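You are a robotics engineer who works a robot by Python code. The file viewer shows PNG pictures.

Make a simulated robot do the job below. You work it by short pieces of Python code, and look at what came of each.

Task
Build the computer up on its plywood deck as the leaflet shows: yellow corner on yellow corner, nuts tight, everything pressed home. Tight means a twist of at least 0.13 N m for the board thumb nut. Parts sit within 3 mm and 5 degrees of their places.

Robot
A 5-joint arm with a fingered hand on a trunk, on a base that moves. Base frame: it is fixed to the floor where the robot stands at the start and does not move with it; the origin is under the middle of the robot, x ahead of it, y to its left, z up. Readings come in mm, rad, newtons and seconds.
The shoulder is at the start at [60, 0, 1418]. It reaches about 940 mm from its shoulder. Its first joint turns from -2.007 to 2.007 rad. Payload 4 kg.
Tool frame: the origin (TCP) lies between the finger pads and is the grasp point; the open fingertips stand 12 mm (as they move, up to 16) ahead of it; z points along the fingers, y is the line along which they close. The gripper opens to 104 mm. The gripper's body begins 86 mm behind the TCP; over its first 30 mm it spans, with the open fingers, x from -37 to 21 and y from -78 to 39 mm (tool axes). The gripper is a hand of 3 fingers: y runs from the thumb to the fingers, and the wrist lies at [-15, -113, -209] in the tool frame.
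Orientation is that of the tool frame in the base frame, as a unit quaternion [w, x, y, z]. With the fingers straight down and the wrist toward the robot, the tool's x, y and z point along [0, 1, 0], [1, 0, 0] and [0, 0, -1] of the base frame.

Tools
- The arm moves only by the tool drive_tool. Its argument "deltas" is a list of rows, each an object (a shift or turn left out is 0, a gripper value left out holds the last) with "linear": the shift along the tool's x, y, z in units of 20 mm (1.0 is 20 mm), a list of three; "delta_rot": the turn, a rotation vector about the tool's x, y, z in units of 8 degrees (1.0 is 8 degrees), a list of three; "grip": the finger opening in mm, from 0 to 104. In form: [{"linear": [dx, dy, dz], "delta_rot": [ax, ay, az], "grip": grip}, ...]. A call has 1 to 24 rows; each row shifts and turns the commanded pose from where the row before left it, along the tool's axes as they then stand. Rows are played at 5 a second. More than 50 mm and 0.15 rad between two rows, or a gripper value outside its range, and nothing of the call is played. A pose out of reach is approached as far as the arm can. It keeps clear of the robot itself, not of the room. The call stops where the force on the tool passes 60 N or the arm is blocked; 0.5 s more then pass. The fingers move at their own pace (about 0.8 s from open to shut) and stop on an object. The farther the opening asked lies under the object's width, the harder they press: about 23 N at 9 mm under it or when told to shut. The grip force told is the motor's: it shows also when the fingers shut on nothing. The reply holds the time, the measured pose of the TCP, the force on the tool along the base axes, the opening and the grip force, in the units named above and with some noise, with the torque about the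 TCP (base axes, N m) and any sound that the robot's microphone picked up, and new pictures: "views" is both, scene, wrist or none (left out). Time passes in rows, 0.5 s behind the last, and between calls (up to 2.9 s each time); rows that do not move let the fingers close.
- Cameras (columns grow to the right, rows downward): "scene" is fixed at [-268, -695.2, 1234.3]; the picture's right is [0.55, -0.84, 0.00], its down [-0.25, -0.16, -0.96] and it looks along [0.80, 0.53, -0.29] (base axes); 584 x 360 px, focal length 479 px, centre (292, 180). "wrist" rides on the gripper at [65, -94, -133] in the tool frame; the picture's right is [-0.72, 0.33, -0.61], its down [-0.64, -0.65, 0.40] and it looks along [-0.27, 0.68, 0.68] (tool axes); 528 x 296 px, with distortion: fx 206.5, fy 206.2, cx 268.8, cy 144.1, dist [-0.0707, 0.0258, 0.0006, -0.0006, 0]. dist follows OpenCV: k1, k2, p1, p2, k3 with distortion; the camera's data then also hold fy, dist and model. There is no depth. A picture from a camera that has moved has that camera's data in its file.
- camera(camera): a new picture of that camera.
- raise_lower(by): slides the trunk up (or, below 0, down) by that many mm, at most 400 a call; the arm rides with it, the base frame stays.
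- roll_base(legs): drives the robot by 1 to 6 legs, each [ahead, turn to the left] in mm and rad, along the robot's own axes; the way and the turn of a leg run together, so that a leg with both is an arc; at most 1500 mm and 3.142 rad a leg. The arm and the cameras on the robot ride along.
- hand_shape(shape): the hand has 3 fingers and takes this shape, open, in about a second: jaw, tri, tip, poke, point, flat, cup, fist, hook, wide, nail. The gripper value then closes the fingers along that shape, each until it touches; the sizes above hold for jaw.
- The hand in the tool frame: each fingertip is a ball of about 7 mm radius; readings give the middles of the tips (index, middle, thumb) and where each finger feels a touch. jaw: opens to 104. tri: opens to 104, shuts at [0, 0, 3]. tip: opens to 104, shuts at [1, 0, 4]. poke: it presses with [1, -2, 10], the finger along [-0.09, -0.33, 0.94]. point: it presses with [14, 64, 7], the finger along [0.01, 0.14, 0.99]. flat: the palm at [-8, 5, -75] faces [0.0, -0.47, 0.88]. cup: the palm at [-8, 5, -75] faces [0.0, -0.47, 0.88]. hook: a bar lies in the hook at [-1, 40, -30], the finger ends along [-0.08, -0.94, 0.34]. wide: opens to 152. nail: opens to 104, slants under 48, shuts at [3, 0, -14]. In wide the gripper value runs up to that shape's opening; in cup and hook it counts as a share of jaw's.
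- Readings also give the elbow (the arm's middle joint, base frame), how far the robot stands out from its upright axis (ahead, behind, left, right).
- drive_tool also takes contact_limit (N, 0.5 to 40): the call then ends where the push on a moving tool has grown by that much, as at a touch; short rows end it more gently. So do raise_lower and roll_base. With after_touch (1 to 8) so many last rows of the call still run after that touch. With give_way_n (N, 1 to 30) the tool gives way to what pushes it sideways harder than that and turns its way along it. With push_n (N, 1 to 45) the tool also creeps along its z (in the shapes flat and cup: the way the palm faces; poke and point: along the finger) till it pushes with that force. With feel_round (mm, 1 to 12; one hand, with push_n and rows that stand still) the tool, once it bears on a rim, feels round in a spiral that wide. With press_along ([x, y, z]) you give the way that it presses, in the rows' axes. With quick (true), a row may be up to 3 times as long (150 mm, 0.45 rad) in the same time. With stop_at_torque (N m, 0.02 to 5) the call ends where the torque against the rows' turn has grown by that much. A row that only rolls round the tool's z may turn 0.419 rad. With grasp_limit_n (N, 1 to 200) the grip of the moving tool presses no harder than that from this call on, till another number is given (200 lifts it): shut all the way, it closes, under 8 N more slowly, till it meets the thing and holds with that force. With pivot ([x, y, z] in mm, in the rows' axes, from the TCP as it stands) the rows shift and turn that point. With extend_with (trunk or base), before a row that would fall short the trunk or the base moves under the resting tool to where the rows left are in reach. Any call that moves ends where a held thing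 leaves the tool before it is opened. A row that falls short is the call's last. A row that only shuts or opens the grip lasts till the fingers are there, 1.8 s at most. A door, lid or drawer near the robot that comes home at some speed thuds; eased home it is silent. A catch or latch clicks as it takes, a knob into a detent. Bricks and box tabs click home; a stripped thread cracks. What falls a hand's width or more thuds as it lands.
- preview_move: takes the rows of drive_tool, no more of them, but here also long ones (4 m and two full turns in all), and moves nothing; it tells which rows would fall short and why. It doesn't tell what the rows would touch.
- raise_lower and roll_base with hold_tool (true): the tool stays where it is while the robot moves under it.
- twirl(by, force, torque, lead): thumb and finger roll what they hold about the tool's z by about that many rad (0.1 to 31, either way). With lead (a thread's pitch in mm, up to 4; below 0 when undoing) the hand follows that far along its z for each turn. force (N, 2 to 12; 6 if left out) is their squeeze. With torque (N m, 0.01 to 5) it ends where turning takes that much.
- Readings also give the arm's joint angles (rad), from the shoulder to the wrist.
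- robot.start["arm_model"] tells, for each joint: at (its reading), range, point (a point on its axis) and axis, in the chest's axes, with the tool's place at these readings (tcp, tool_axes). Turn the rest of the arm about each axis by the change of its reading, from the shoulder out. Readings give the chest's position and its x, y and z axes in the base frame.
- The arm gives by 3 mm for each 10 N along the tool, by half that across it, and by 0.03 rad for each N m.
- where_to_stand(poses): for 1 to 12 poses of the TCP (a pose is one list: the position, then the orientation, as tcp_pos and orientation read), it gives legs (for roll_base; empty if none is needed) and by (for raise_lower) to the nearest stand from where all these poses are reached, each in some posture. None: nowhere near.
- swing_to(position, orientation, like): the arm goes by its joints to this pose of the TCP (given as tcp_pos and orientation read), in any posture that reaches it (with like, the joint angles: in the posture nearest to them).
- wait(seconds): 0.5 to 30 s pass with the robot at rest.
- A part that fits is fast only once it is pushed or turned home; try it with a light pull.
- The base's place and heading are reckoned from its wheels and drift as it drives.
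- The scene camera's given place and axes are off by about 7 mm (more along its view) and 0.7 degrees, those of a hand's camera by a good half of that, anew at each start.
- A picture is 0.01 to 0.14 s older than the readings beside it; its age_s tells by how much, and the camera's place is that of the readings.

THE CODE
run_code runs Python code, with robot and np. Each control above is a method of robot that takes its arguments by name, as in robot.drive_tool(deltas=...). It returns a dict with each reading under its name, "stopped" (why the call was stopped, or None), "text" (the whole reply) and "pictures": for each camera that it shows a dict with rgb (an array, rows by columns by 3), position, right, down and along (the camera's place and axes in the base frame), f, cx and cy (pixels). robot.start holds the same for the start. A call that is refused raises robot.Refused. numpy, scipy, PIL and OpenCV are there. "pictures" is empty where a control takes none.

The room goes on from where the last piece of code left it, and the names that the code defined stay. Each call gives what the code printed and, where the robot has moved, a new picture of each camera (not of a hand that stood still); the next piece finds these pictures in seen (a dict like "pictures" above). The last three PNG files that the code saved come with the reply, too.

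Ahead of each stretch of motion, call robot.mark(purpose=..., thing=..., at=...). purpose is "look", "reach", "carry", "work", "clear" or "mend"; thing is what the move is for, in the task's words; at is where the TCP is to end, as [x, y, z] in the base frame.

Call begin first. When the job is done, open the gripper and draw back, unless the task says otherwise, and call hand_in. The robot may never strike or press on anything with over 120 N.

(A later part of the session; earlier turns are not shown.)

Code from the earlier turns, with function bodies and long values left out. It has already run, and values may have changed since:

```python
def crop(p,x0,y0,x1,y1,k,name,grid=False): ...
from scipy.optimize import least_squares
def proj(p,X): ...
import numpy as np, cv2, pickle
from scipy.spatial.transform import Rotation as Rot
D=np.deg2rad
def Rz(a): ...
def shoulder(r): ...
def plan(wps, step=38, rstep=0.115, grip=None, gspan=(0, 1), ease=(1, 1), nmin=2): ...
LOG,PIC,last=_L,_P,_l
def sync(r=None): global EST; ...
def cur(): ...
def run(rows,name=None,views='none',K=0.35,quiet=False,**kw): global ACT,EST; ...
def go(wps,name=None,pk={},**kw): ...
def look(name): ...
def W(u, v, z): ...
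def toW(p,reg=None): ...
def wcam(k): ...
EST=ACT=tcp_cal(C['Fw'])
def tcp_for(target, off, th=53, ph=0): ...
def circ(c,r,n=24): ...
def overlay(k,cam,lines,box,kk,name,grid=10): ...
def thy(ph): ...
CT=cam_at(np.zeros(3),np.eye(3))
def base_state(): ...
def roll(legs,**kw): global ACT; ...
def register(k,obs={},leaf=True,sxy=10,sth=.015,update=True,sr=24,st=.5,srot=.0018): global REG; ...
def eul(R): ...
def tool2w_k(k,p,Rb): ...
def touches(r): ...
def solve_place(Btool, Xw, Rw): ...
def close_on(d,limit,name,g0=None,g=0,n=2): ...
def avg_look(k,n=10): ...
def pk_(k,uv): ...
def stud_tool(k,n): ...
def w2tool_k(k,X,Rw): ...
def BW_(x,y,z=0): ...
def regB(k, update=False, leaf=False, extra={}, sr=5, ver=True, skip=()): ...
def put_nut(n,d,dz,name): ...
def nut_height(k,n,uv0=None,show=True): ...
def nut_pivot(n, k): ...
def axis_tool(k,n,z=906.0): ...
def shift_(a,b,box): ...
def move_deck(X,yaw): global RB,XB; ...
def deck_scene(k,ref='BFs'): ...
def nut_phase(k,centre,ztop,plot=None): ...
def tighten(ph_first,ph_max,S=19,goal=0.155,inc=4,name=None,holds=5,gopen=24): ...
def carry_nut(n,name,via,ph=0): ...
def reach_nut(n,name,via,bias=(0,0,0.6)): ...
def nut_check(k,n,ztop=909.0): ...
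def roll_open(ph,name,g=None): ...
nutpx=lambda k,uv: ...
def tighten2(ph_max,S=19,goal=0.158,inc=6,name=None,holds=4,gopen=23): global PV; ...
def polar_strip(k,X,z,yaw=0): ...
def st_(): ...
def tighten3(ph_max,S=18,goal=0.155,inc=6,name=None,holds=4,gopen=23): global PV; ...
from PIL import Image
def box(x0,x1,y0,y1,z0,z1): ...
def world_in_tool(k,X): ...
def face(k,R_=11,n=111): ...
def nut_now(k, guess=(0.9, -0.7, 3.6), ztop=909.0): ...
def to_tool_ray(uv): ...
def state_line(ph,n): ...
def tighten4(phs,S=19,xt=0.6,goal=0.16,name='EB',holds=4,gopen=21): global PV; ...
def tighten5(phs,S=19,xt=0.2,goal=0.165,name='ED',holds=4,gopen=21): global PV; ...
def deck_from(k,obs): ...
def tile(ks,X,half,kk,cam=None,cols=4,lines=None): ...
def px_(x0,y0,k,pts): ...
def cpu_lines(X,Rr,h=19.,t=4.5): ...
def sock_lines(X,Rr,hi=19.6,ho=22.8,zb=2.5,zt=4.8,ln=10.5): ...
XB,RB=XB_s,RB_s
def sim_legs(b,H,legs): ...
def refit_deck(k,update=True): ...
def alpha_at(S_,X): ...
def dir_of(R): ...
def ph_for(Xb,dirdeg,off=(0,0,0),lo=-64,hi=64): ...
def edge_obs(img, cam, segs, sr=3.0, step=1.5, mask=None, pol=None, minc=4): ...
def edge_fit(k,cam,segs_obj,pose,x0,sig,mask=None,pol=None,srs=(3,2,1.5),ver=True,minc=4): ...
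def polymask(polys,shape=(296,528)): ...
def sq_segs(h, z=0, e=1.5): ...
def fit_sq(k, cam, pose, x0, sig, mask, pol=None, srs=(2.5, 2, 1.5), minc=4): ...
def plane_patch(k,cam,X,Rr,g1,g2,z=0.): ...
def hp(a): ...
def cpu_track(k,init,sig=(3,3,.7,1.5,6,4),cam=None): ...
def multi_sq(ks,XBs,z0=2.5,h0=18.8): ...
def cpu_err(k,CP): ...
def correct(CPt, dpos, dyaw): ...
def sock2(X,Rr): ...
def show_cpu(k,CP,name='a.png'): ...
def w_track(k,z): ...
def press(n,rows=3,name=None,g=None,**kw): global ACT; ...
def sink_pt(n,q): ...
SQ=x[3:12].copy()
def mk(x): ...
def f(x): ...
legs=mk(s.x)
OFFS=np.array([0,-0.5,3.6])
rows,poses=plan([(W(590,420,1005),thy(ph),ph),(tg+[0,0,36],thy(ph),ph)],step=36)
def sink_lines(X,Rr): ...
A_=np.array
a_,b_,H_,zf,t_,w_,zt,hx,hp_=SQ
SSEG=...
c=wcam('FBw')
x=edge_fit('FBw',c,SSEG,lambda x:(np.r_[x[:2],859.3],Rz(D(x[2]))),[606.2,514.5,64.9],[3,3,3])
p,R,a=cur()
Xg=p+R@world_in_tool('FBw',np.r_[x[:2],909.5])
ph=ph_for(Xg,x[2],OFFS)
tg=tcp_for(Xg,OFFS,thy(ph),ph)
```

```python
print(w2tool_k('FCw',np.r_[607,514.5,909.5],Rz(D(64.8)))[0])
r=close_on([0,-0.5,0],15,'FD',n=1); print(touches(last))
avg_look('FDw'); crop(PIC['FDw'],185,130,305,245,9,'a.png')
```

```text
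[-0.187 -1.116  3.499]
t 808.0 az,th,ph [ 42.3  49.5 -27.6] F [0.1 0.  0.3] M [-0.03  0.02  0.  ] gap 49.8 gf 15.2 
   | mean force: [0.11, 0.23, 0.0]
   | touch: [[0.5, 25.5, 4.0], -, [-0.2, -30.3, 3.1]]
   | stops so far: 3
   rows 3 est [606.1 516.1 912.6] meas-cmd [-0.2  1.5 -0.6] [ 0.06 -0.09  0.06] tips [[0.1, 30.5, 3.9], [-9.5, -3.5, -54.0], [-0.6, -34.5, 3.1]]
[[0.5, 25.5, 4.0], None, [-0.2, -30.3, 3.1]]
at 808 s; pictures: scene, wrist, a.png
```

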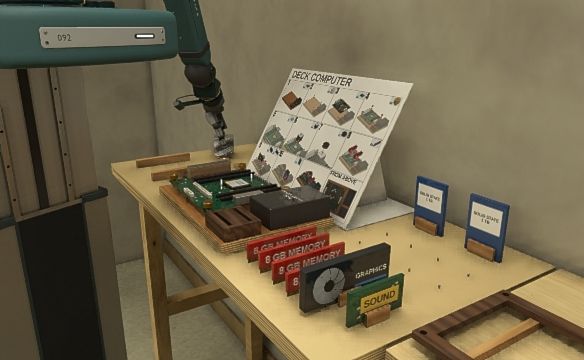

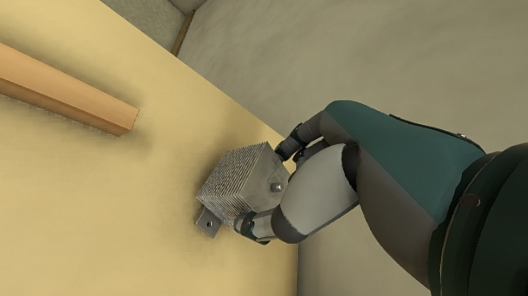

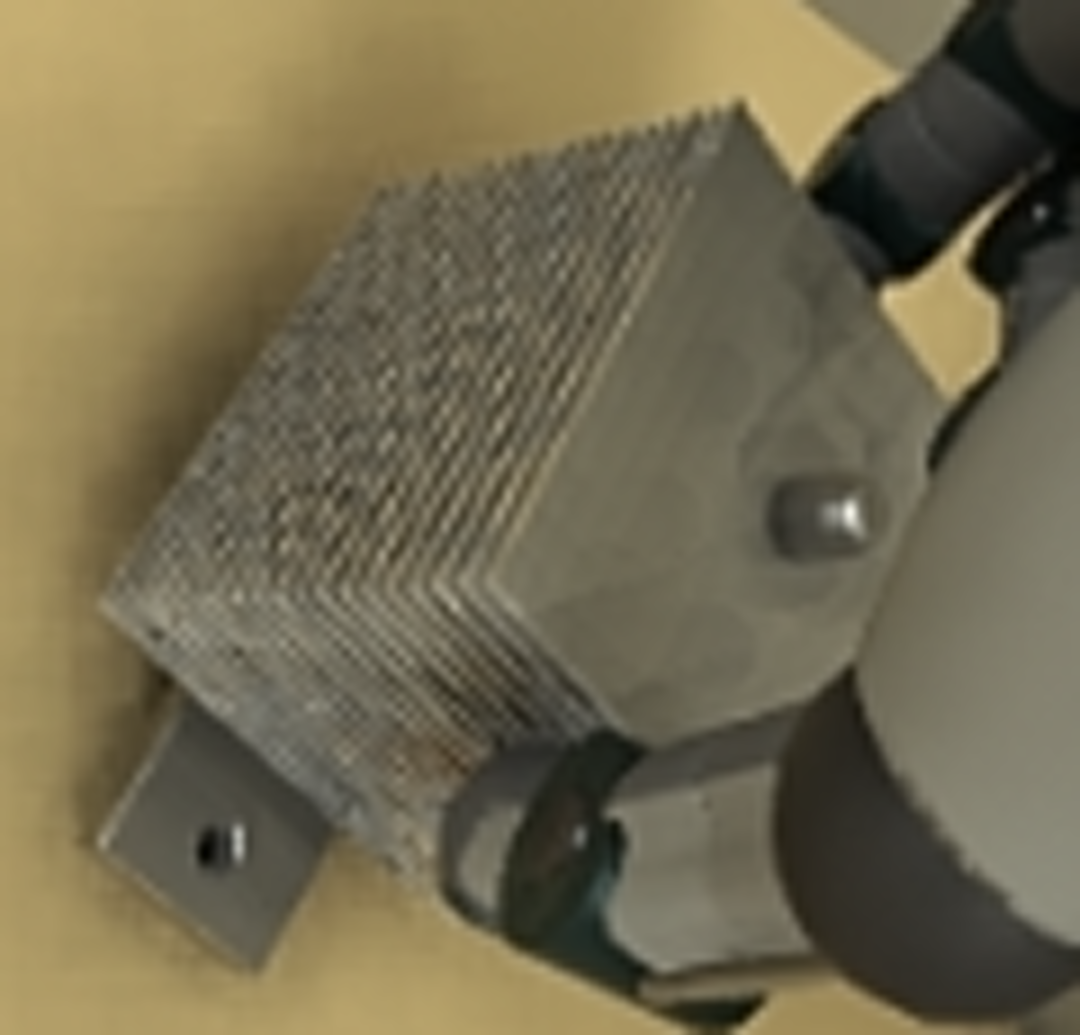

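```python
def sink_fit(k,obs,init,sig=(2,2,1,2,2,2),cam=None):
    cam=cam or CT
    def pose(x):
        piv=np.array([0,0,50.]); Rr=init[1]@Rot.from_rotvec(np.deg2rad(x[3:])).as_matrix(); return init[0]+init[1]@(piv+x[:3])-Rr@piv,Rr
    Pm=np.array([sink_pt(n,SQ) for n in obs]); U_=np.array(list(obs.values()))
    f=lambda x:np.r_[(proj(cam,pose(x)[0]+Pm@pose(x)[1].T)-U_).ravel()/.35,x/np.array(sig)]
    s=least_squares(f,np.zeros(6)); print(k,'delta',s.x.round(2),'res',dict(zip(obs,(s.fun[:-6]*.35).reshape(-1,2).round(1).tolist()))); return pose(s.x)
SQ[7]=36.0
oFD=dict(zip(['T++','T-+','F-+','F++','B-+','B--','H-0','P00'],px_(185,130,9,[(742,100),(490,583),(100,603),(380,190),(97,848),(258,972),(220,846),(851,516)])))
S0t=w2tool_k('FDw',np.r_[607,514.5,859.3],Rz(D(64.8)))
St=sink_fit('FDw',oFD,S0t,sig=(3,3,.3,.1,.1,.5))
robot.mark(purpose='carry',thing='heat sink',at=[float(x) for x in W(*BW_(22,0,60))])
p,R,a=cur(); th_,ph_=np.rad2deg(a[1:])
go([(p+[0,0,15],th_,ph_),(p+[0,0,90]+.06*np.r_[(shoulder(last)-p)[:2],0],th_,ph_)],'FE',pk=dict(step=22))
print(touches(last))
sol=solve_place(St,BW_(22,0,6.3),RB); print(sol)
avg_look('FEw'); overlay('FEw',CT,sink_lines(*St),(185,130,305,245),9,'a.png')
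```

```text
FDw delta [-0.76  0.12  0.5   0.04 -0.03 -0.15] res {'T++': [-0.7, 0.9], 'T-+': [-0.0, -0.2], 'F-+': [-0.3, -0.1], 'F++': [-0.5, 0.4], 'B-+': [0.6, -0.6], 'B--': [0.2, -0.1], 'H-0': [-0.2, 0.2], 'P00': [0.4, -0.2]}
t 809.7 az,th,ph [ 42.1  49.5 -27.6] F [-0.7  0.4 -2. ] M [-0.029 -0.034 -0.03 ] gap 49.7 gf 15.3 
   | touch: [[0.5, 26.0, 4.1], -, [-0.1, -30.3, 3.2]]
   | stops so far: 3
   rows 7 est [ 577.6  490.2 1002.6] meas-cmd [ 0.4 -0.3  0. ] [ 0.09 -0.21  0.08] tips [[0.1, 30.5, 3.9], [-9.2, -3.4, -59.5], [-0.6, -34.5, 3.1]]
[[0.5, 26.0, 4.1], None, [-0.1, -30.3, 3.2]]
(array([504.204, -34.486, 953.682]), np.float64(49.607097966009896), np.float64(-27.569645483806575), np.float64(-24.379621575747294), np.float64(206.42336137988843), np.float64(-296.7963897851253))
at 810 s; pictures: scene, wrist, a.png
```

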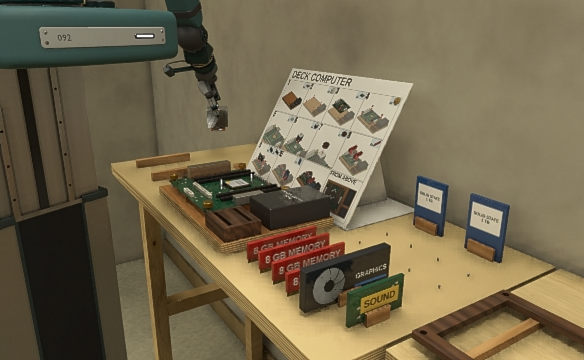

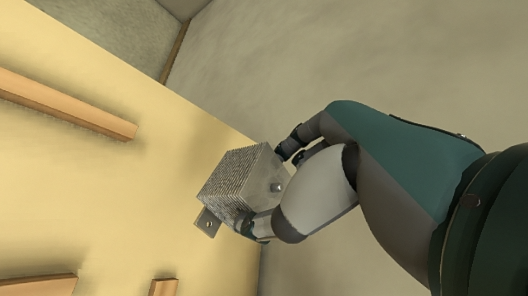

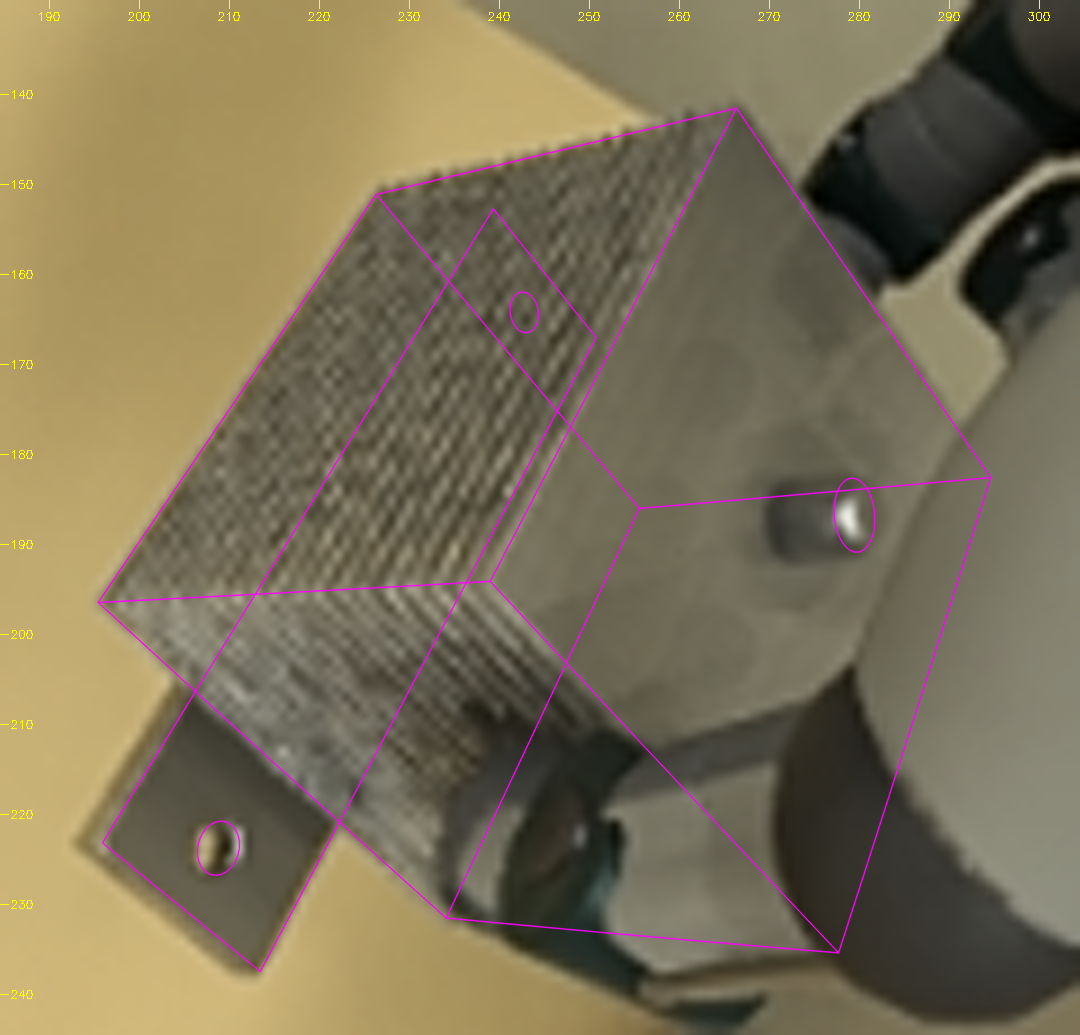

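```python
roll([[-297,0]])
sol=solve_place(St,BW_(22,0,34),RB); print(sol); Pb,th_,ph_=sol[:3]
p,R,a=cur()
rows,poses=plan([(W(490,450,1015),th_,ph_),(Pb+[0,0,22]+.08*np.r_[(p-Pb)[:2],0],th_,ph_),(Pb,th_,ph_)],step=38)
print(robot.preview_move(deltas=rows)['text'],len(rows), np.round([toW(q[0]) for q in poses]))
```

```text
t 812.0 az,th,ph [ 42.1  49.5 -27.7] F [ 0.3 -0.3 -2.3] M [-0.029 -0.034 -0.01 ] gap 49.7 gf 15.0 
   | touch: [[-0.6, 26.0, 3.6], -, [0.5, -30.8, 2.6]]
   | stops so far: 3
   base [ -3.  420.6] H -68.45 shoulder [  18.8  364.7 1356.2] tcp [ 469.   768.9 1002. ] [286.0, 286.0, 604.0, 326.0]
(array([504.204, -34.486, 981.382]), np.float64(49.607097966009896), np.float64(-27.569645483806575), np.float64(-24.379621575747294), np.float64(-2.2117228248890823), np.float64(3.179696149505047))
every row is in reach
fingertips at the last pose, as now bent (base frame): [[529.0, -49.0, 978.0], [504.0, -25.0, 1041.0], [471.0, -20.0, 979.0]] 18 [[ 471.  752. 1003.]
 [ 476.  715. 1006.]
 [ 480.  678. 1009.]
 [ 484.  641. 1011.]
 [ 486.  603. 1012.]
 [ 488.  566. 1014.]
 [ 489.  528. 1014.]
 [ 490.  491. 1015.]
 [ 490.  453. 1015.]
 [ 489.  415. 1015.]
 [ 486.  378. 1014.]
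 [ 482.  341. 1013.]
 [ 477.  303. 1011.]
 [ 473.  266. 1009.]
 [ 470.  229. 1006.]
 [ 468.  192. 1000.]
 [ 468.  167.  988.]
 [ 469.  155.  981.]]
at 812 s; pictures: scene, wrist
```

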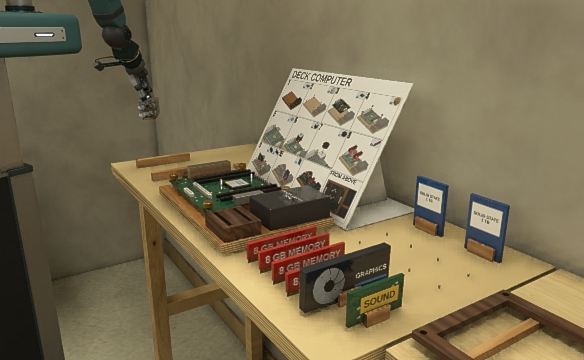

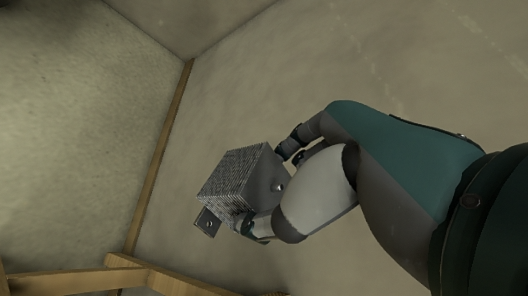

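```python
run(rows+[dict()],'FF'); avg_look('FFw'); regB('FFw',sr=6); print(touches(last))
pins=[np.array([BW_(x_,0,0),BW_(x_,0,21.3)]) for x_ in(-14,58)]+[circ(BW_(x_,0,21.3),1.7) for x_ in(-14,58)]
def show_sink(k,St,name='a.png'):
    overlay(k,wcam(k),sink_lines(*tool2w_k(k,*St))+[(l,1) for l in pins],(175,130,305,245),8,name)
def sink_err(k,St):
    X,Rr=tool2w_k(k,*St); Xb=RB.T@(X-XB); Rb=RB.T@Rr; hf=Xb+Rb@[-36,0,3.8]-[-14,0,21.3]; hr=Xb+Rb@[36,0,3.8]-[58,0,21.3]
    print('front hole rel pin top',hf.round(2),'rear',hr.round(2),'ang',eul(Rb)); return hf,hr,Rb
sink_err('FFw',St); show_sink('FFw',St)
```

```text
t 816.3 az,th,ph [-24.7  49.4 -27.5] F [-0.4 -0.7 -1.3] M [-0.004  0.009 -0.02 ] gap 48.8 gf 15.2 
   | touch: [[0.8, 26.9, 3.2], -, [-0.9, -29.4, 2.3]]
   | stops so far: 3
   rows 19 est [467.9 155.4 981.1] meas-cmd [-1.7  0.5 -0.7] [-0.06 -0.23 -0.06] tips [[0.1, 30.5, 3.9], [-9.4, -2.0, -59.6], [-0.7, -34.2, 3.0]]
regB 21 of 22 reg FFw leaf 0 drift [0. 0.] -0.0 extra [ 0.48 -0.1  -0.32] [-0.5 -0.8 -0.5] rms 0.17    tcp [465.5 153.5 981.1] shoulder [  18.8  365.4 1357.7] H -68.44
[[0.8, 26.9, 3.2], None, [-0.9, -29.4, 2.3]]
front hole rel pin top [-2.72 -1.51 16.87] rear [-2.72 -2.11 17.01] ang [-0.01 -0.11 -0.47]
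at 816 s; pictures: scene, wrist, a.png
```

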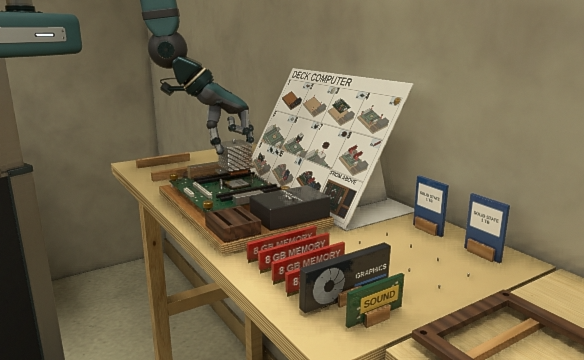

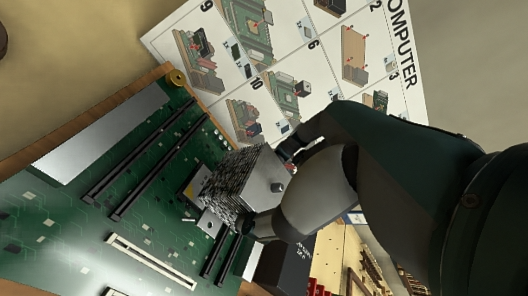

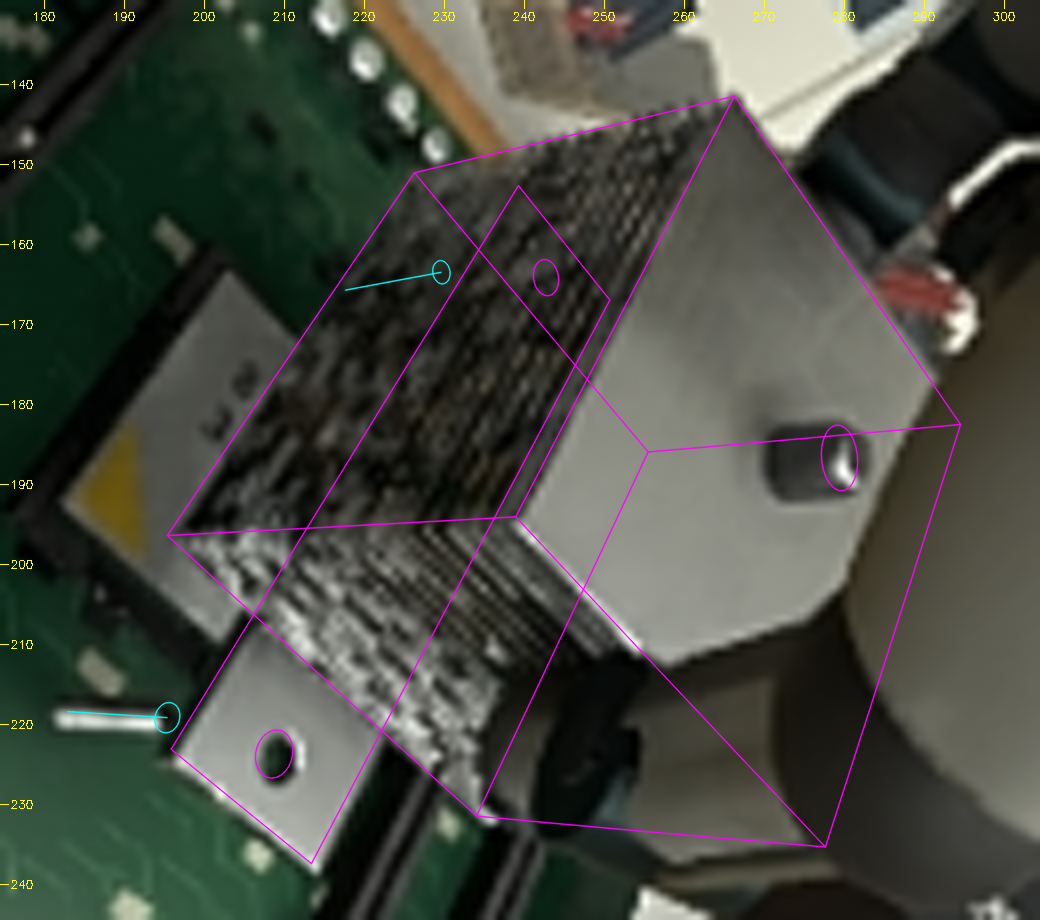

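```python
SSEG2=[(A_([a_,b_-2,H_]),A_([a_,-b_+10,H_])),(A_([a_-12,b_,H_]),A_([-a_+1,b_,H_])),(A_([-a_,b_-1,H_]),A_([-a_,8,H_])),
 (A_([-t_,w_-1,zt]),A_([-t_,-w_+1,zt])),(A_([-t_+1,w_,zt]),A_([-a_-3,w_,zt])),(A_([-t_+1,-w_,zt]),A_([-a_-4,-w_,zt])),(A_([a_,b_,H_-3]),A_([a_,b_,zf+22]))]
def sink_edge(k,init,sig=(1.5,1.5,.4,2,.7,1.5)):
    def pose(x):
        piv=np.array([0,0,50.]); Rr=init[1]@Rot.from_rotvec(np.deg2rad(x[3:])).as_matrix(); return init[0]+init[1]@(piv+x[:3])-Rr@piv,Rr
    x=edge_fit(k,CT,SSEG2,pose,np.zeros(6),sig,srs=(2,1.5,1.5)); print(x.round(2)); return pose(x)
S2=sink_edge('FFw',St); sink_err('FFw',S2)
overlay('FFw',CT,sink_lines(*S2)[-4:],(178,205,228,245),20,'a.png')
crop(PIC['FFw'],178,205,228,245,20,'b.png')
```

```text
edge fit 113 med 0.11 [(0, 26, 0.07), (1, 32, -0.0), (2, 14, 0.0), (3, 13, 0.0), (4, 9, 0.06), (5, 7, -0.0), (6, 12, 0.3)]
[-1.37  1.18  1.94 -0.28 -0.12  1.14]
front hole rel pin top [-3.98 -1.26 18.73] rear [-3.99 -0.42 19.02] ang [-0.29 -0.23  0.67]
at 816 s; pictures: a.png, b.png
```

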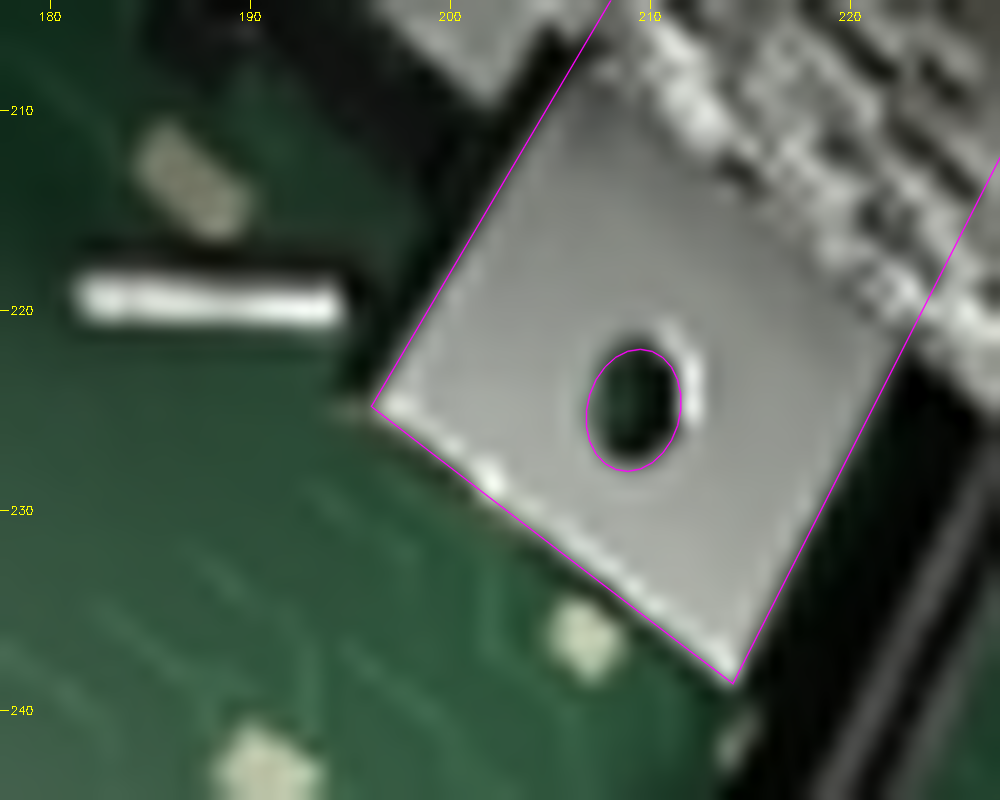

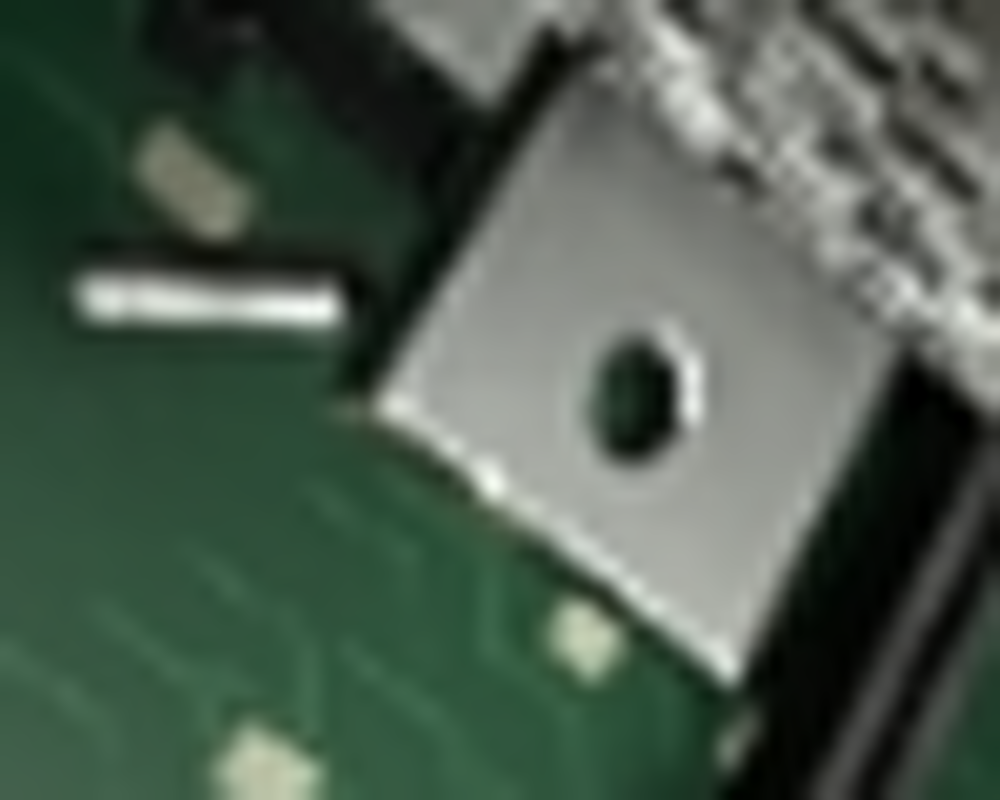

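```python
def sink_edge(k,init,sig=(2,2,.02,2,.5,2,.02),hole=None):
    img=PIC[k].get('f32',PIC[k]['rgb']).astype(float); x=np.zeros(7); piv=np.array([0,0,50.])
    def pose(x): Rr=init[1]@Rot.from_rotvec(np.deg2rad(x[3:6])).as_matrix(); return init[0]+init[1]@(piv+x[:3])-Rr@piv,Rr
    def grow(P,e): P=np.array(P); return P+e*50*np.c_[np.sign(P[:,0])*(abs(abs(P[:,0])-a_)<.01)+np.sign(P[:,0])*(abs(abs(P[:,0])-t_)<.01),np.sign(P[:,1])*((abs(abs(P[:,1])-b_)<.01)|(abs(abs(P[:,1])-w_)<.01)),np.zeros(len(P))]
    for sr in (2,1.5,1.5):
        X,Rr=pose(x); ob=edge_obs(img,CT,[tuple(X+grow(sg,x[6])@Rr.T) for sg in SSEG2],sr,minc=5)
        Pm=np.array([SSEG2[i][0]+(SSEG2[i][1]-SSEG2[i][0])*t for i,t,*_ in ob]); U_=np.array([o[2] for o in ob]); N_=np.array([o[3] for o in ob])
        def f(x):
            X,Rr=pose(x); o=[((proj(CT,X+grow(Pm,x[6])@Rr.T)-U_)*N_).sum(1)/.5,x/np.array(sig)]
            if hole is not None: o.append((proj(CT,X+Rr@[-36,0,zt])-hole)/.1)
            return np.concatenate(o)
        s=least_squares(f,x,loss='soft_l1'); x=s.x
    e=s.fun[:len(ob)]*.5; idx=np.array([o[0] for o in ob]); X,Rr=pose(x)
    print(k,x[:6].round(2),'grow',round(x[6]*50,2),[(int(i),float(np.median(e[idx==i]).round(2))) for i in np.unique(idx)],'hole px',proj(CT,X+Rr@[-36,0,zt]).round(2)); return X,Rr
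for k in ('FDw','FEw','FFw'): S2=sink_edge(k,S0t)
sink_err('FFw',S2)
S2=sink_edge('FFw',S0t,hole=np.array([209.6,224.4])); sink_err('FFw',S2)
```

```text
FDw [-0.22 -0.76  0.   -0.46 -0.9  -1.37] grow 0.71 [(0, 0.19), (1, -0.12), (2, 0.02), (3, -0.08), (4, -0.11), (5, 0.17), (6, 0.19)] hole px [209.11 222.77]
FEw [-0.29 -1.19  0.   -0.86 -0.38 -0.97] grow 0.89 [(0, 0.02), (1, -0.0), (2, -0.03), (3, -0.12), (4, -0.08), (5, 1.42), (6, 0.03)] hole px [209.78 223.86]
FFw [ 0.09 -0.72  0.    0.28 -0.58  1.42] grow 0.42 [(0, 0.1), (1, 0.03), (2, -0.01), (4, -0.05), (5, 0.15), (6, 0.42)] hole px [210.12 223.42]
front hole rel pin top [-1.44 -3.15 16.04] rear [-1.46 -1.76 16.86] ang [ 0.23 -0.65  1.1 ]
FFw [-0.31 -0.91  0.    0.45  0.31  0.81] grow 0.73 [(0, 0.36), (1, 0.02), (2, 0.04), (3, -0.08), (4, -0.31), (5, 0.48), (6, 0.46)] hole px [209.68 224.34]
front hole rel pin top [-2.55 -2.82 16.59] rear [-2.56 -2.2  16.3 ] ang [0.4  0.23 0.49]
at 816 s; pictures: none, as the robot has not moved
```

```python
hc=S2[0]+S2[1]@[0,0,3.8]
wp=correct(hc,[2.55,2.6,-13.3],0); print(wp)
rows,_=plan([wp],step=5); run(rows+[dict()],'FG',contact_limit=3)
avg_look('FGw'); regB('FGw')
overlay('FGw',wcam('FGw'),sink_lines(*tool2w_k('FGw',*S2))[-4:]+[(l,1) for l in pins],(183,205,228,245),20,'a.png')
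sink_err('FGw',S2)
```

```text
(array([507.068, -33.   , 967.852]), np.float64(49.66379685534516), -27.21420818548155)
t 817.6 az,th,ph [-24.4  50.  -27.2] F [ 0.6 -1.1 -2.2] M [-0.022  0.001 -0.02 ] gap 48.9 gf 14.8 
   | touch: [[0.3, 27.2, 3.7], -, [-0.1, -29.8, 2.7]]
   | stops so far: 3
   rows 6 est [470.5 157.5 968.1] meas-cmd [-0.3 -0.7  0.6] [ 0.15  0.18 -0.04] tips [[0.1, 30.5, 3.9], [-9.4, -2.0, -59.6], [0.1, -34.8, 3.1]]
regB 19 of 19 reg FGw leaf 0 drift [-0. -0.] 0.0 extra [ 0.79 -0.15 -0.5 ] [-0.  -0.3  0.1] rms 0.12    tcp [468.5 155.7 968.1] shoulder [  18.6  365.5 1357.7] H -68.44
front hole rel pin top [ 0.19 -0.51  3.87] rear [0.18 0.25 3.46] ang [0.66 0.33 0.6 ]
at 818 s; pictures: scene, wrist, a.png
```

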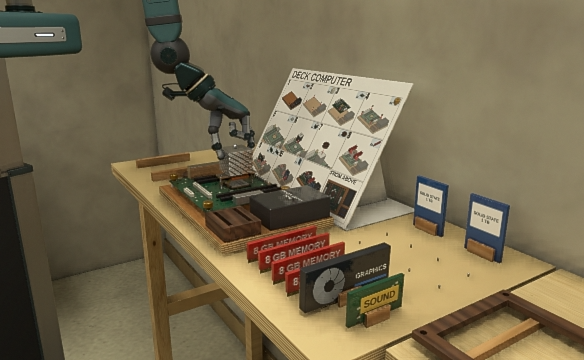

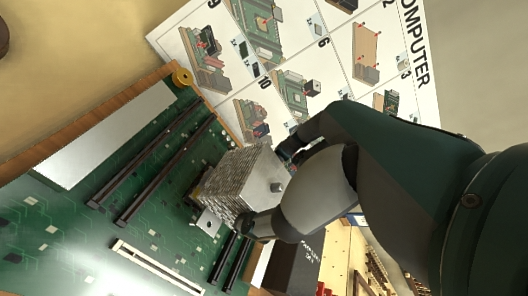

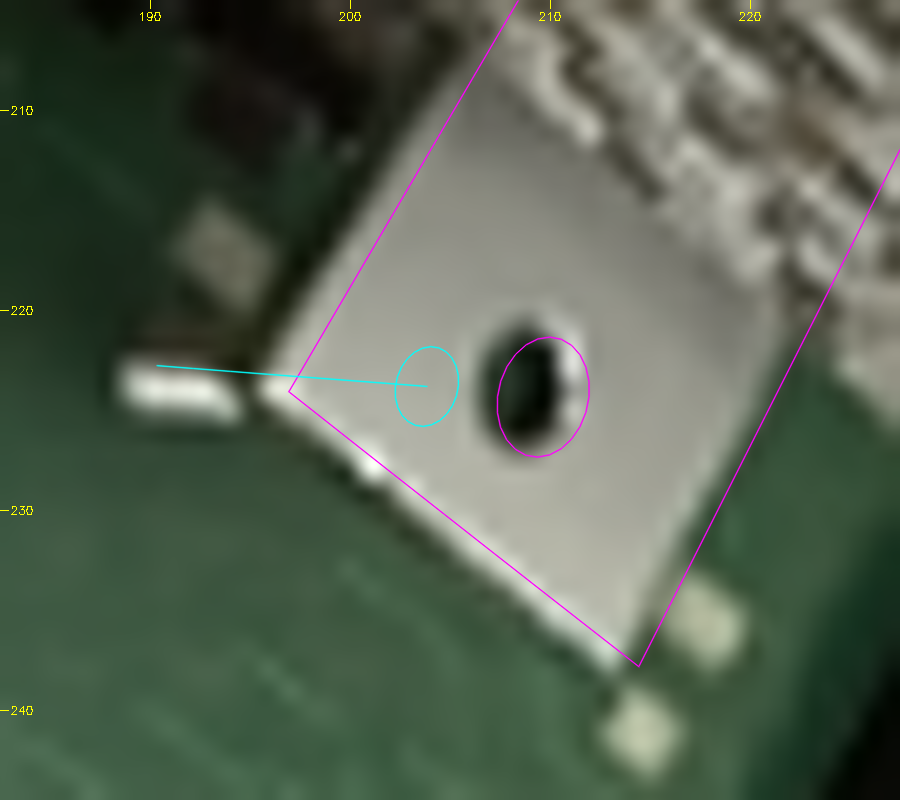

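```python
wp=correct(hc,[-0.2,-0.25,-16.5],0)
rows,_=plan([wp],step=2,ease=(0,0)); run(rows,'FH',contact_limit=5)
if last['stopped']: sync(); ACT=EST; look('FH')
avg_look('FHw'); regB('FHw'); print(touches(last))
sink_err('FHw',St); print('bottom z',(RB.T@(tool2w_k('FHw',*S0t)[0]-XB)).round(2))
overlay('FHw',wcam('FHw'),sink_lines(*tool2w_k('FHw',*St))[-4:]+[(l,1) for l in pins],(183,205,228,245),20,'a.png')
```

```text
t 820.1 az,th,ph [-24.4  49.9 -27.3] F [-2.1 -0.  -0.2] M [-0.007 -0.035 -0.01 ] gap 43.8 gf 15.0 STOP
   | touch: [[-0.2, 27.5, 3.8], -, [0.2, -29.2, 2.8]]
   | heard: snap
   | stops so far: 3
   | stopped in row 9: the force on the tool changed by as much as was asked; the commanded pose now lies on the row's line, as far along as the tool got
   rows 9 est [469.8 156.8 955.6] meas-cmd [-0.5 -0.5  4.1] [ 0.09  0.04 -0.05] tips [[-0.1, 27.1, 2.9], [-9.4, -2.0, -59.6], [-0.3, -31.2, 2.6]]
regB 20 of 20 reg FHw leaf 0 drift [-0. -0.] 0.0 extra [-0.04  0.01  0.03] [-0.3  0.1 -0.4] rms 0.17    tcp [468.5 155.6 955.7] shoulder [  18.3  365.6 1357.6] H -68.45
[[-0.2, 27.5, 3.8], None, [0.2, -29.2, 2.8]]
front hole rel pin top [-0.03  0.89 -9.24] rear [-0.03  0.42 -9.3 ] ang [ 0.33  0.04 -0.37]
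bottom z [22.69  0.52  7.73]
at 820 s; pictures: scene, wrist, a.png
```

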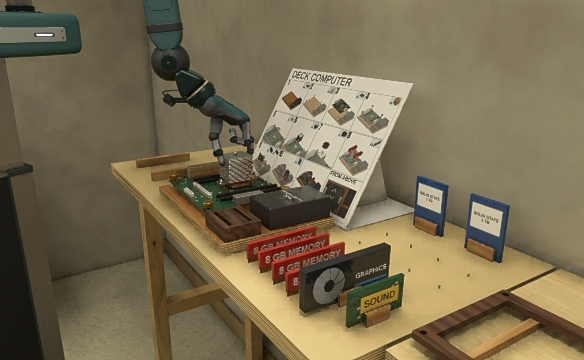

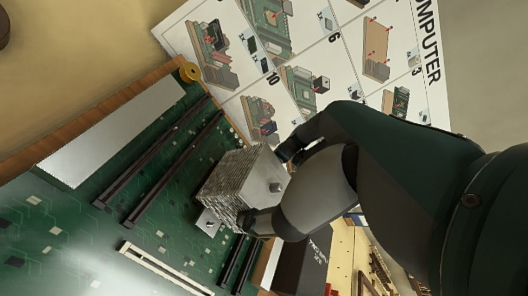

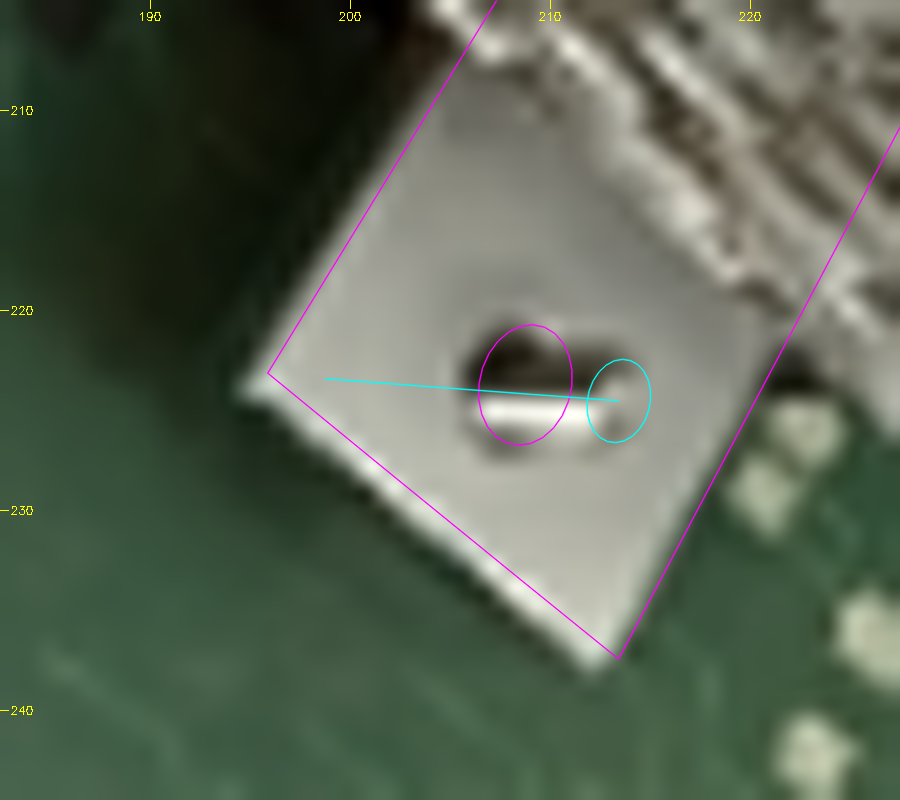

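```python
robot.mark(purpose='work',thing='heat sink',at=[float(x) for x in cur()[0]])
print(last['text'])
p,R,a=cur(); th_,ph_=np.rad2deg(a[1:])
rows,_=plan([(p+[0,0,4.5],th_,ph_)],step=1.5,ease=(0,0)); run(rows,'FI',contact_limit=5)
sync(); ACT=EST; look('FI'); print(toW(EST[0]),last['force'],last['fingertips'])
avg_look('FIw'); regB('FIw')
Sw=(BW_(22,0,6.3),RB)
overlay('FIw',wcam('FIw'),sink_lines(*Sw)+[(l,1) for l in pins],(175,130,305,245),8,'a.png')
```

```text
time_s: 820.1
tcp_pos: [505.8, -33.5, 956.0]
orientation: [0.078, 0.838, 0.524, -0.127]
force: [-1.9, 0.8, -0.2]
moment: [-0.02, -0.03, -0.01]
finger_gap: 43.8
grip_force: 15.0
shape: tip
fingertips: [[-0.1, 27.1, 2.9], [-9.4, -2.0, -59.6], [-0.3, -31.2, 2.6]]
touch: [[-0.2, 27.5, 3.8], -, [0.2, -29.2, 2.8]]
joint angles: [-0.768, 0.998, 0.0, 2.054, 0.0, -0.613, -0.475]
elbow: [377.7, 108.8, 1512.4]
joints allow a turn about the tool's z of: [0.0, 0.0]
trunk travel left (down, up): [-871.0, 119.0]
robot x, y, heading: [176.3, 391.8, -1.596]
stands out: [444.0, 286.0, 399.0, 326.0]
chest position: [173.6, 395.0, 1357.5]
chest axes: [[-0.0252, -0.9997, 0.0001], [0.9997, -0.0252, 0.0], [0.0, 0.0001, 1.0]]
heard: snap
stops so far: 3
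stopped in row 9: the force on the tool changed by as much as was asked; the commanded pose now lies on the row's line, as far along as the tool got
t 821.6 az,th,ph [-24.4  49.9 -27.3] F [-0.6 -1.  -3.5] M [ 0.01 -0.05  0.03] gap 43.7 gf 14.9 STOP
   | touch: [[0.2, 25.4, 3.4], -, [-0.1, -30.0, 2.7]]
   | stops so far: 3
   | stopped in row 4: the force on the tool changed by as much as was asked; the commanded pose now lies on the row's line, as far along as the tool got
   rows 4 est [470.  156.3 955.6] meas-cmd [ 0.2 -0.5 -4.6] [0.01 0.06 0.07] tips [[-0.3, 26.9, 3.9], [-9.4, -2.0, -59.6], [-0.3, -31.2, 2.6]]
[469.968 156.255 955.555] [-0.9, -0.7, -3.5] [[-0.3, 26.9, 3.9], [-9.4, -2.0, -59.6], [-0.3, -31.2, 2.6]]
regB 20 of 20 reg FIw leaf 0 drift [-0.  0.] 0.0 extra [ 0.47 -0.1  -0.32] [-0.4 -0.2 -0.5] rms 0.16    tcp [468.6 155.4 955.6] shoulder [  18.6  365.3 1357.7] H -68.45
at 822 s; pictures: scene, wrist, a.png
```

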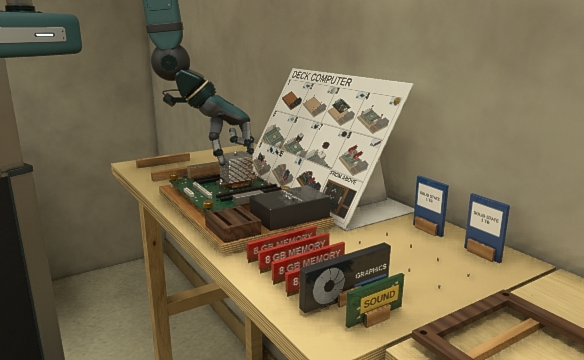

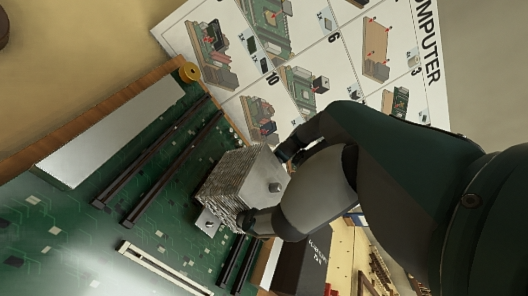

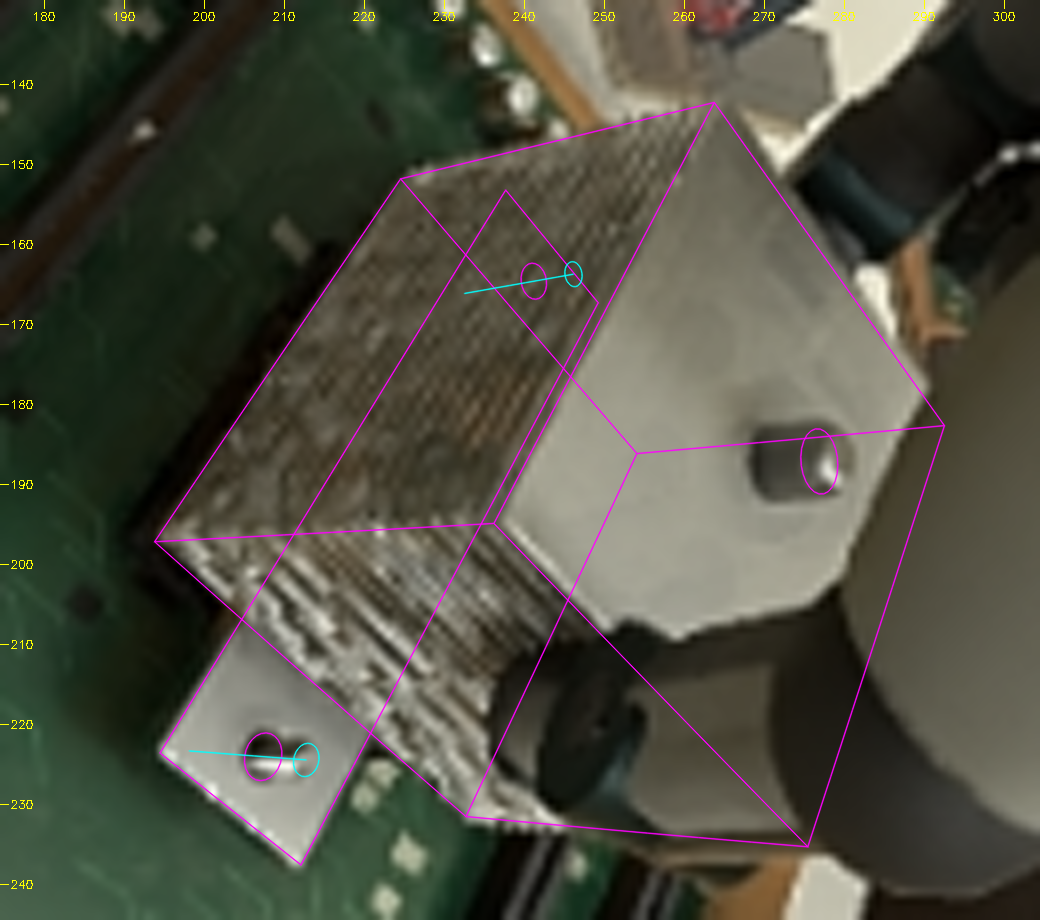

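```python
Image.fromarray(tile(['DUw','DZw','EGw','EKw','EQw','FAw','BEw','CEw'],[440,360,868],48,4,cols=4)).save('a.png')
ims=[]
for k,bx in (('ERw',(160,0,260,60)),('FAw',(225,215,300,290)),('EJw',(235,95,290,150))):
    x0,y0,x1,y1=bx; ims.append(cv2.resize(PIC[k]['rgb'][y0:y1,x0:x1],(int((x1-x0)*480/(y1-y0)),480),interpolation=cv2.INTER_CUBIC))
Image.fromarray(np.hstack(ims)).save('b.png')
```

```text
at 822 s; pictures: a.png, b.png
```

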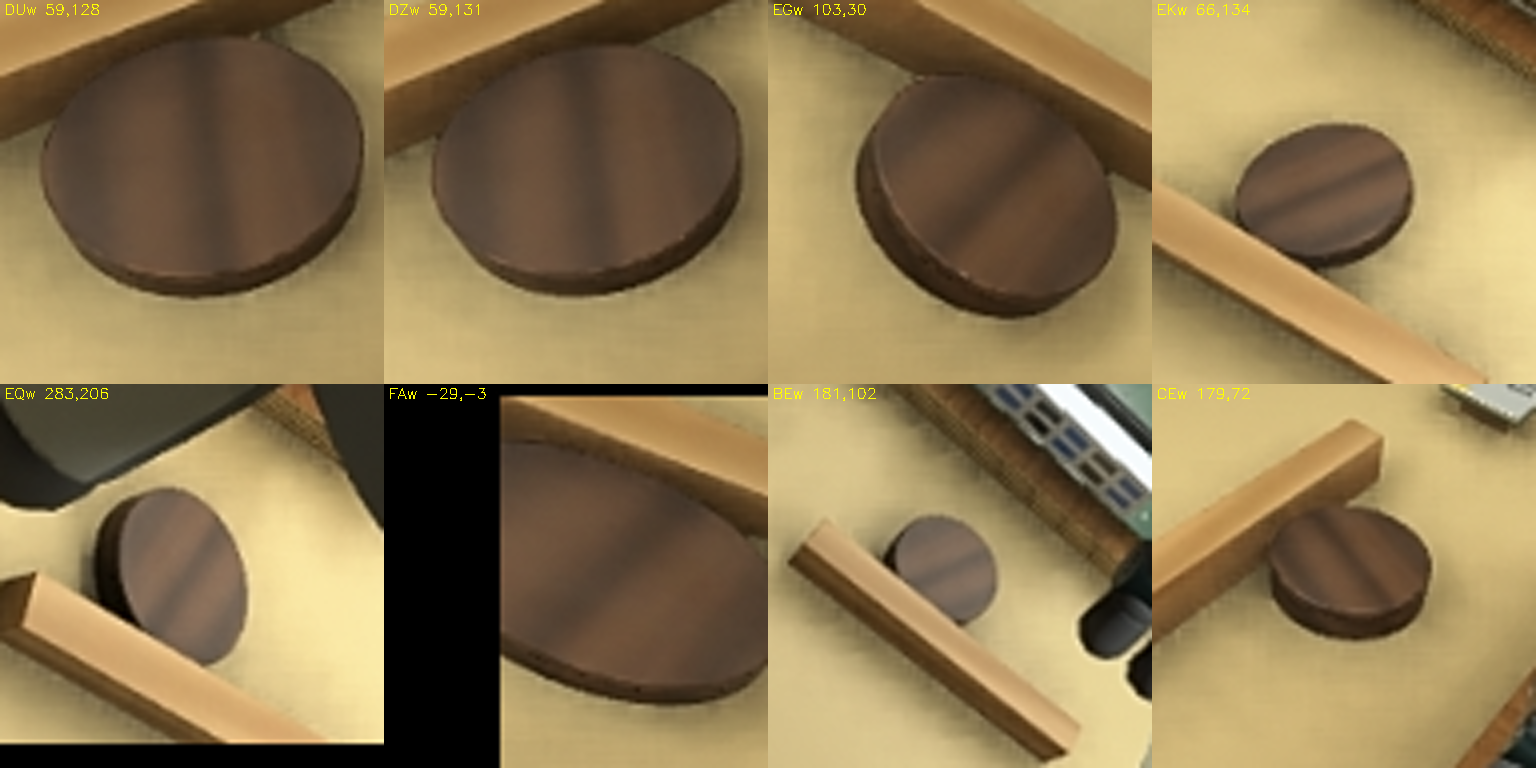

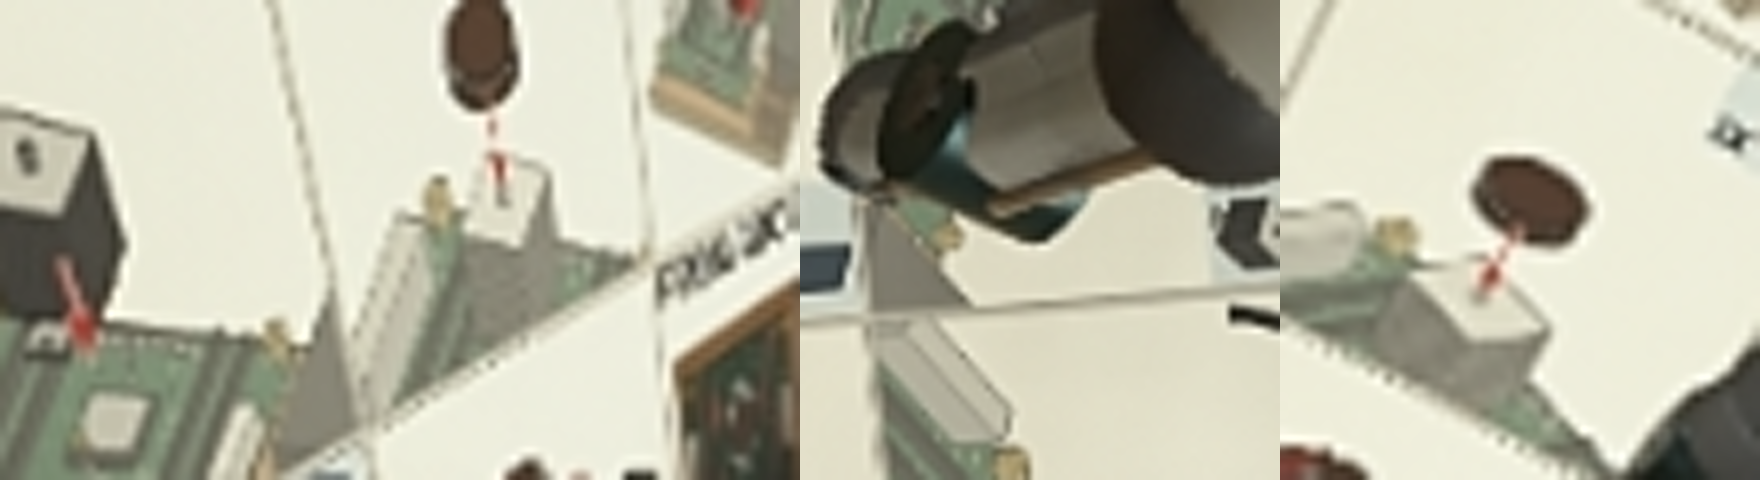

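```python
def disc_obs(k,cam,X,Rr,rad,h,sr=3,mask=None,minc=10):
    img=PIC[k].get('f32',PIC[k]['rgb']).astype(float); cp=Rr.T@(cam['position']-X); out=[]
    for t in np.arange(0,2*np.pi,np.pi/30):
        n=np.array([np.cos(t),np.sin(t),0]); tn=np.array([-n[1],n[0],0]); vis=(cp-rad*n)@n/np.linalg.norm(cp-rad*n)
        if abs(vis)<.06: continue
        lv=0 if vis>0 else 1
        P=X+Rr@(rad*n+[0,0,h*lv]); ob=edge_obs(img,cam,[(P-Rr@tn*.1,P+Rr@tn*.1)],sr,mask=mask,minc=minc)
        if ob: out.append((t,lv,ob[0][2],ob[0][3],ob[0][4]))
    return out
ks=['DUw','DZw','EGw','EKw','EQw','CEw','BEw']; x=np.r_[440,360,25,12.5,np.zeros(14)]
for sr in (5,2.5,1.5):
    data=[disc_obs(k,wcam(k),np.r_[x[:2]+x[4+2*i:6+2*i],859.3],np.eye(3),x[2],x[3],sr) for i,k in enumerate(ks)]
    def f(x):
        o=[]
        for i,(k,ob) in enumerate(zip(ks,data)):
            P=np.array([[x[0]+x[4+2*i]+x[2]*np.cos(t),x[1]+x[5+2*i]+x[2]*np.sin(t),859.3+lv*x[3]] for t,lv,*_ in ob])
            o+=[((proj(wcam(k),P)-np.array([q[2] for q in ob]))*np.array([q[3] for q in ob])).sum(1)/.4,x[4+2*i:6+2*i]/1.2]
        return np.concatenate(o)
    s=least_squares(f,x,loss='cauchy'); x=s.x
print(x[:4].round(2),x[4:].round(1),np.median(abs(s.fun)))
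FAN=x[:4].copy(); off={k:x[4+2*i:6+2*i] for i,k in enumerate(ks)}
Image.fromarray(tile(ks+['FAw'],[440,360,868],48,4,cols=4,lines=lambda k:[circ(np.r_[x[:2]+off.get(k,0),859.3+z],x[2]) for z in(0,x[3])]+box(345,525,386,400,859.3,881)[:2])).save('a.png')
```

```text
[447.42 363.25  26.88  13.01] [-0.1  1.  -0.   0.6  0.9  0.4 -1.5 -1.   0.1 -1.2 -1.5 -0.6  0.7  0.2] 0.19259893270830325
at 822 s; pictures: a.png
```

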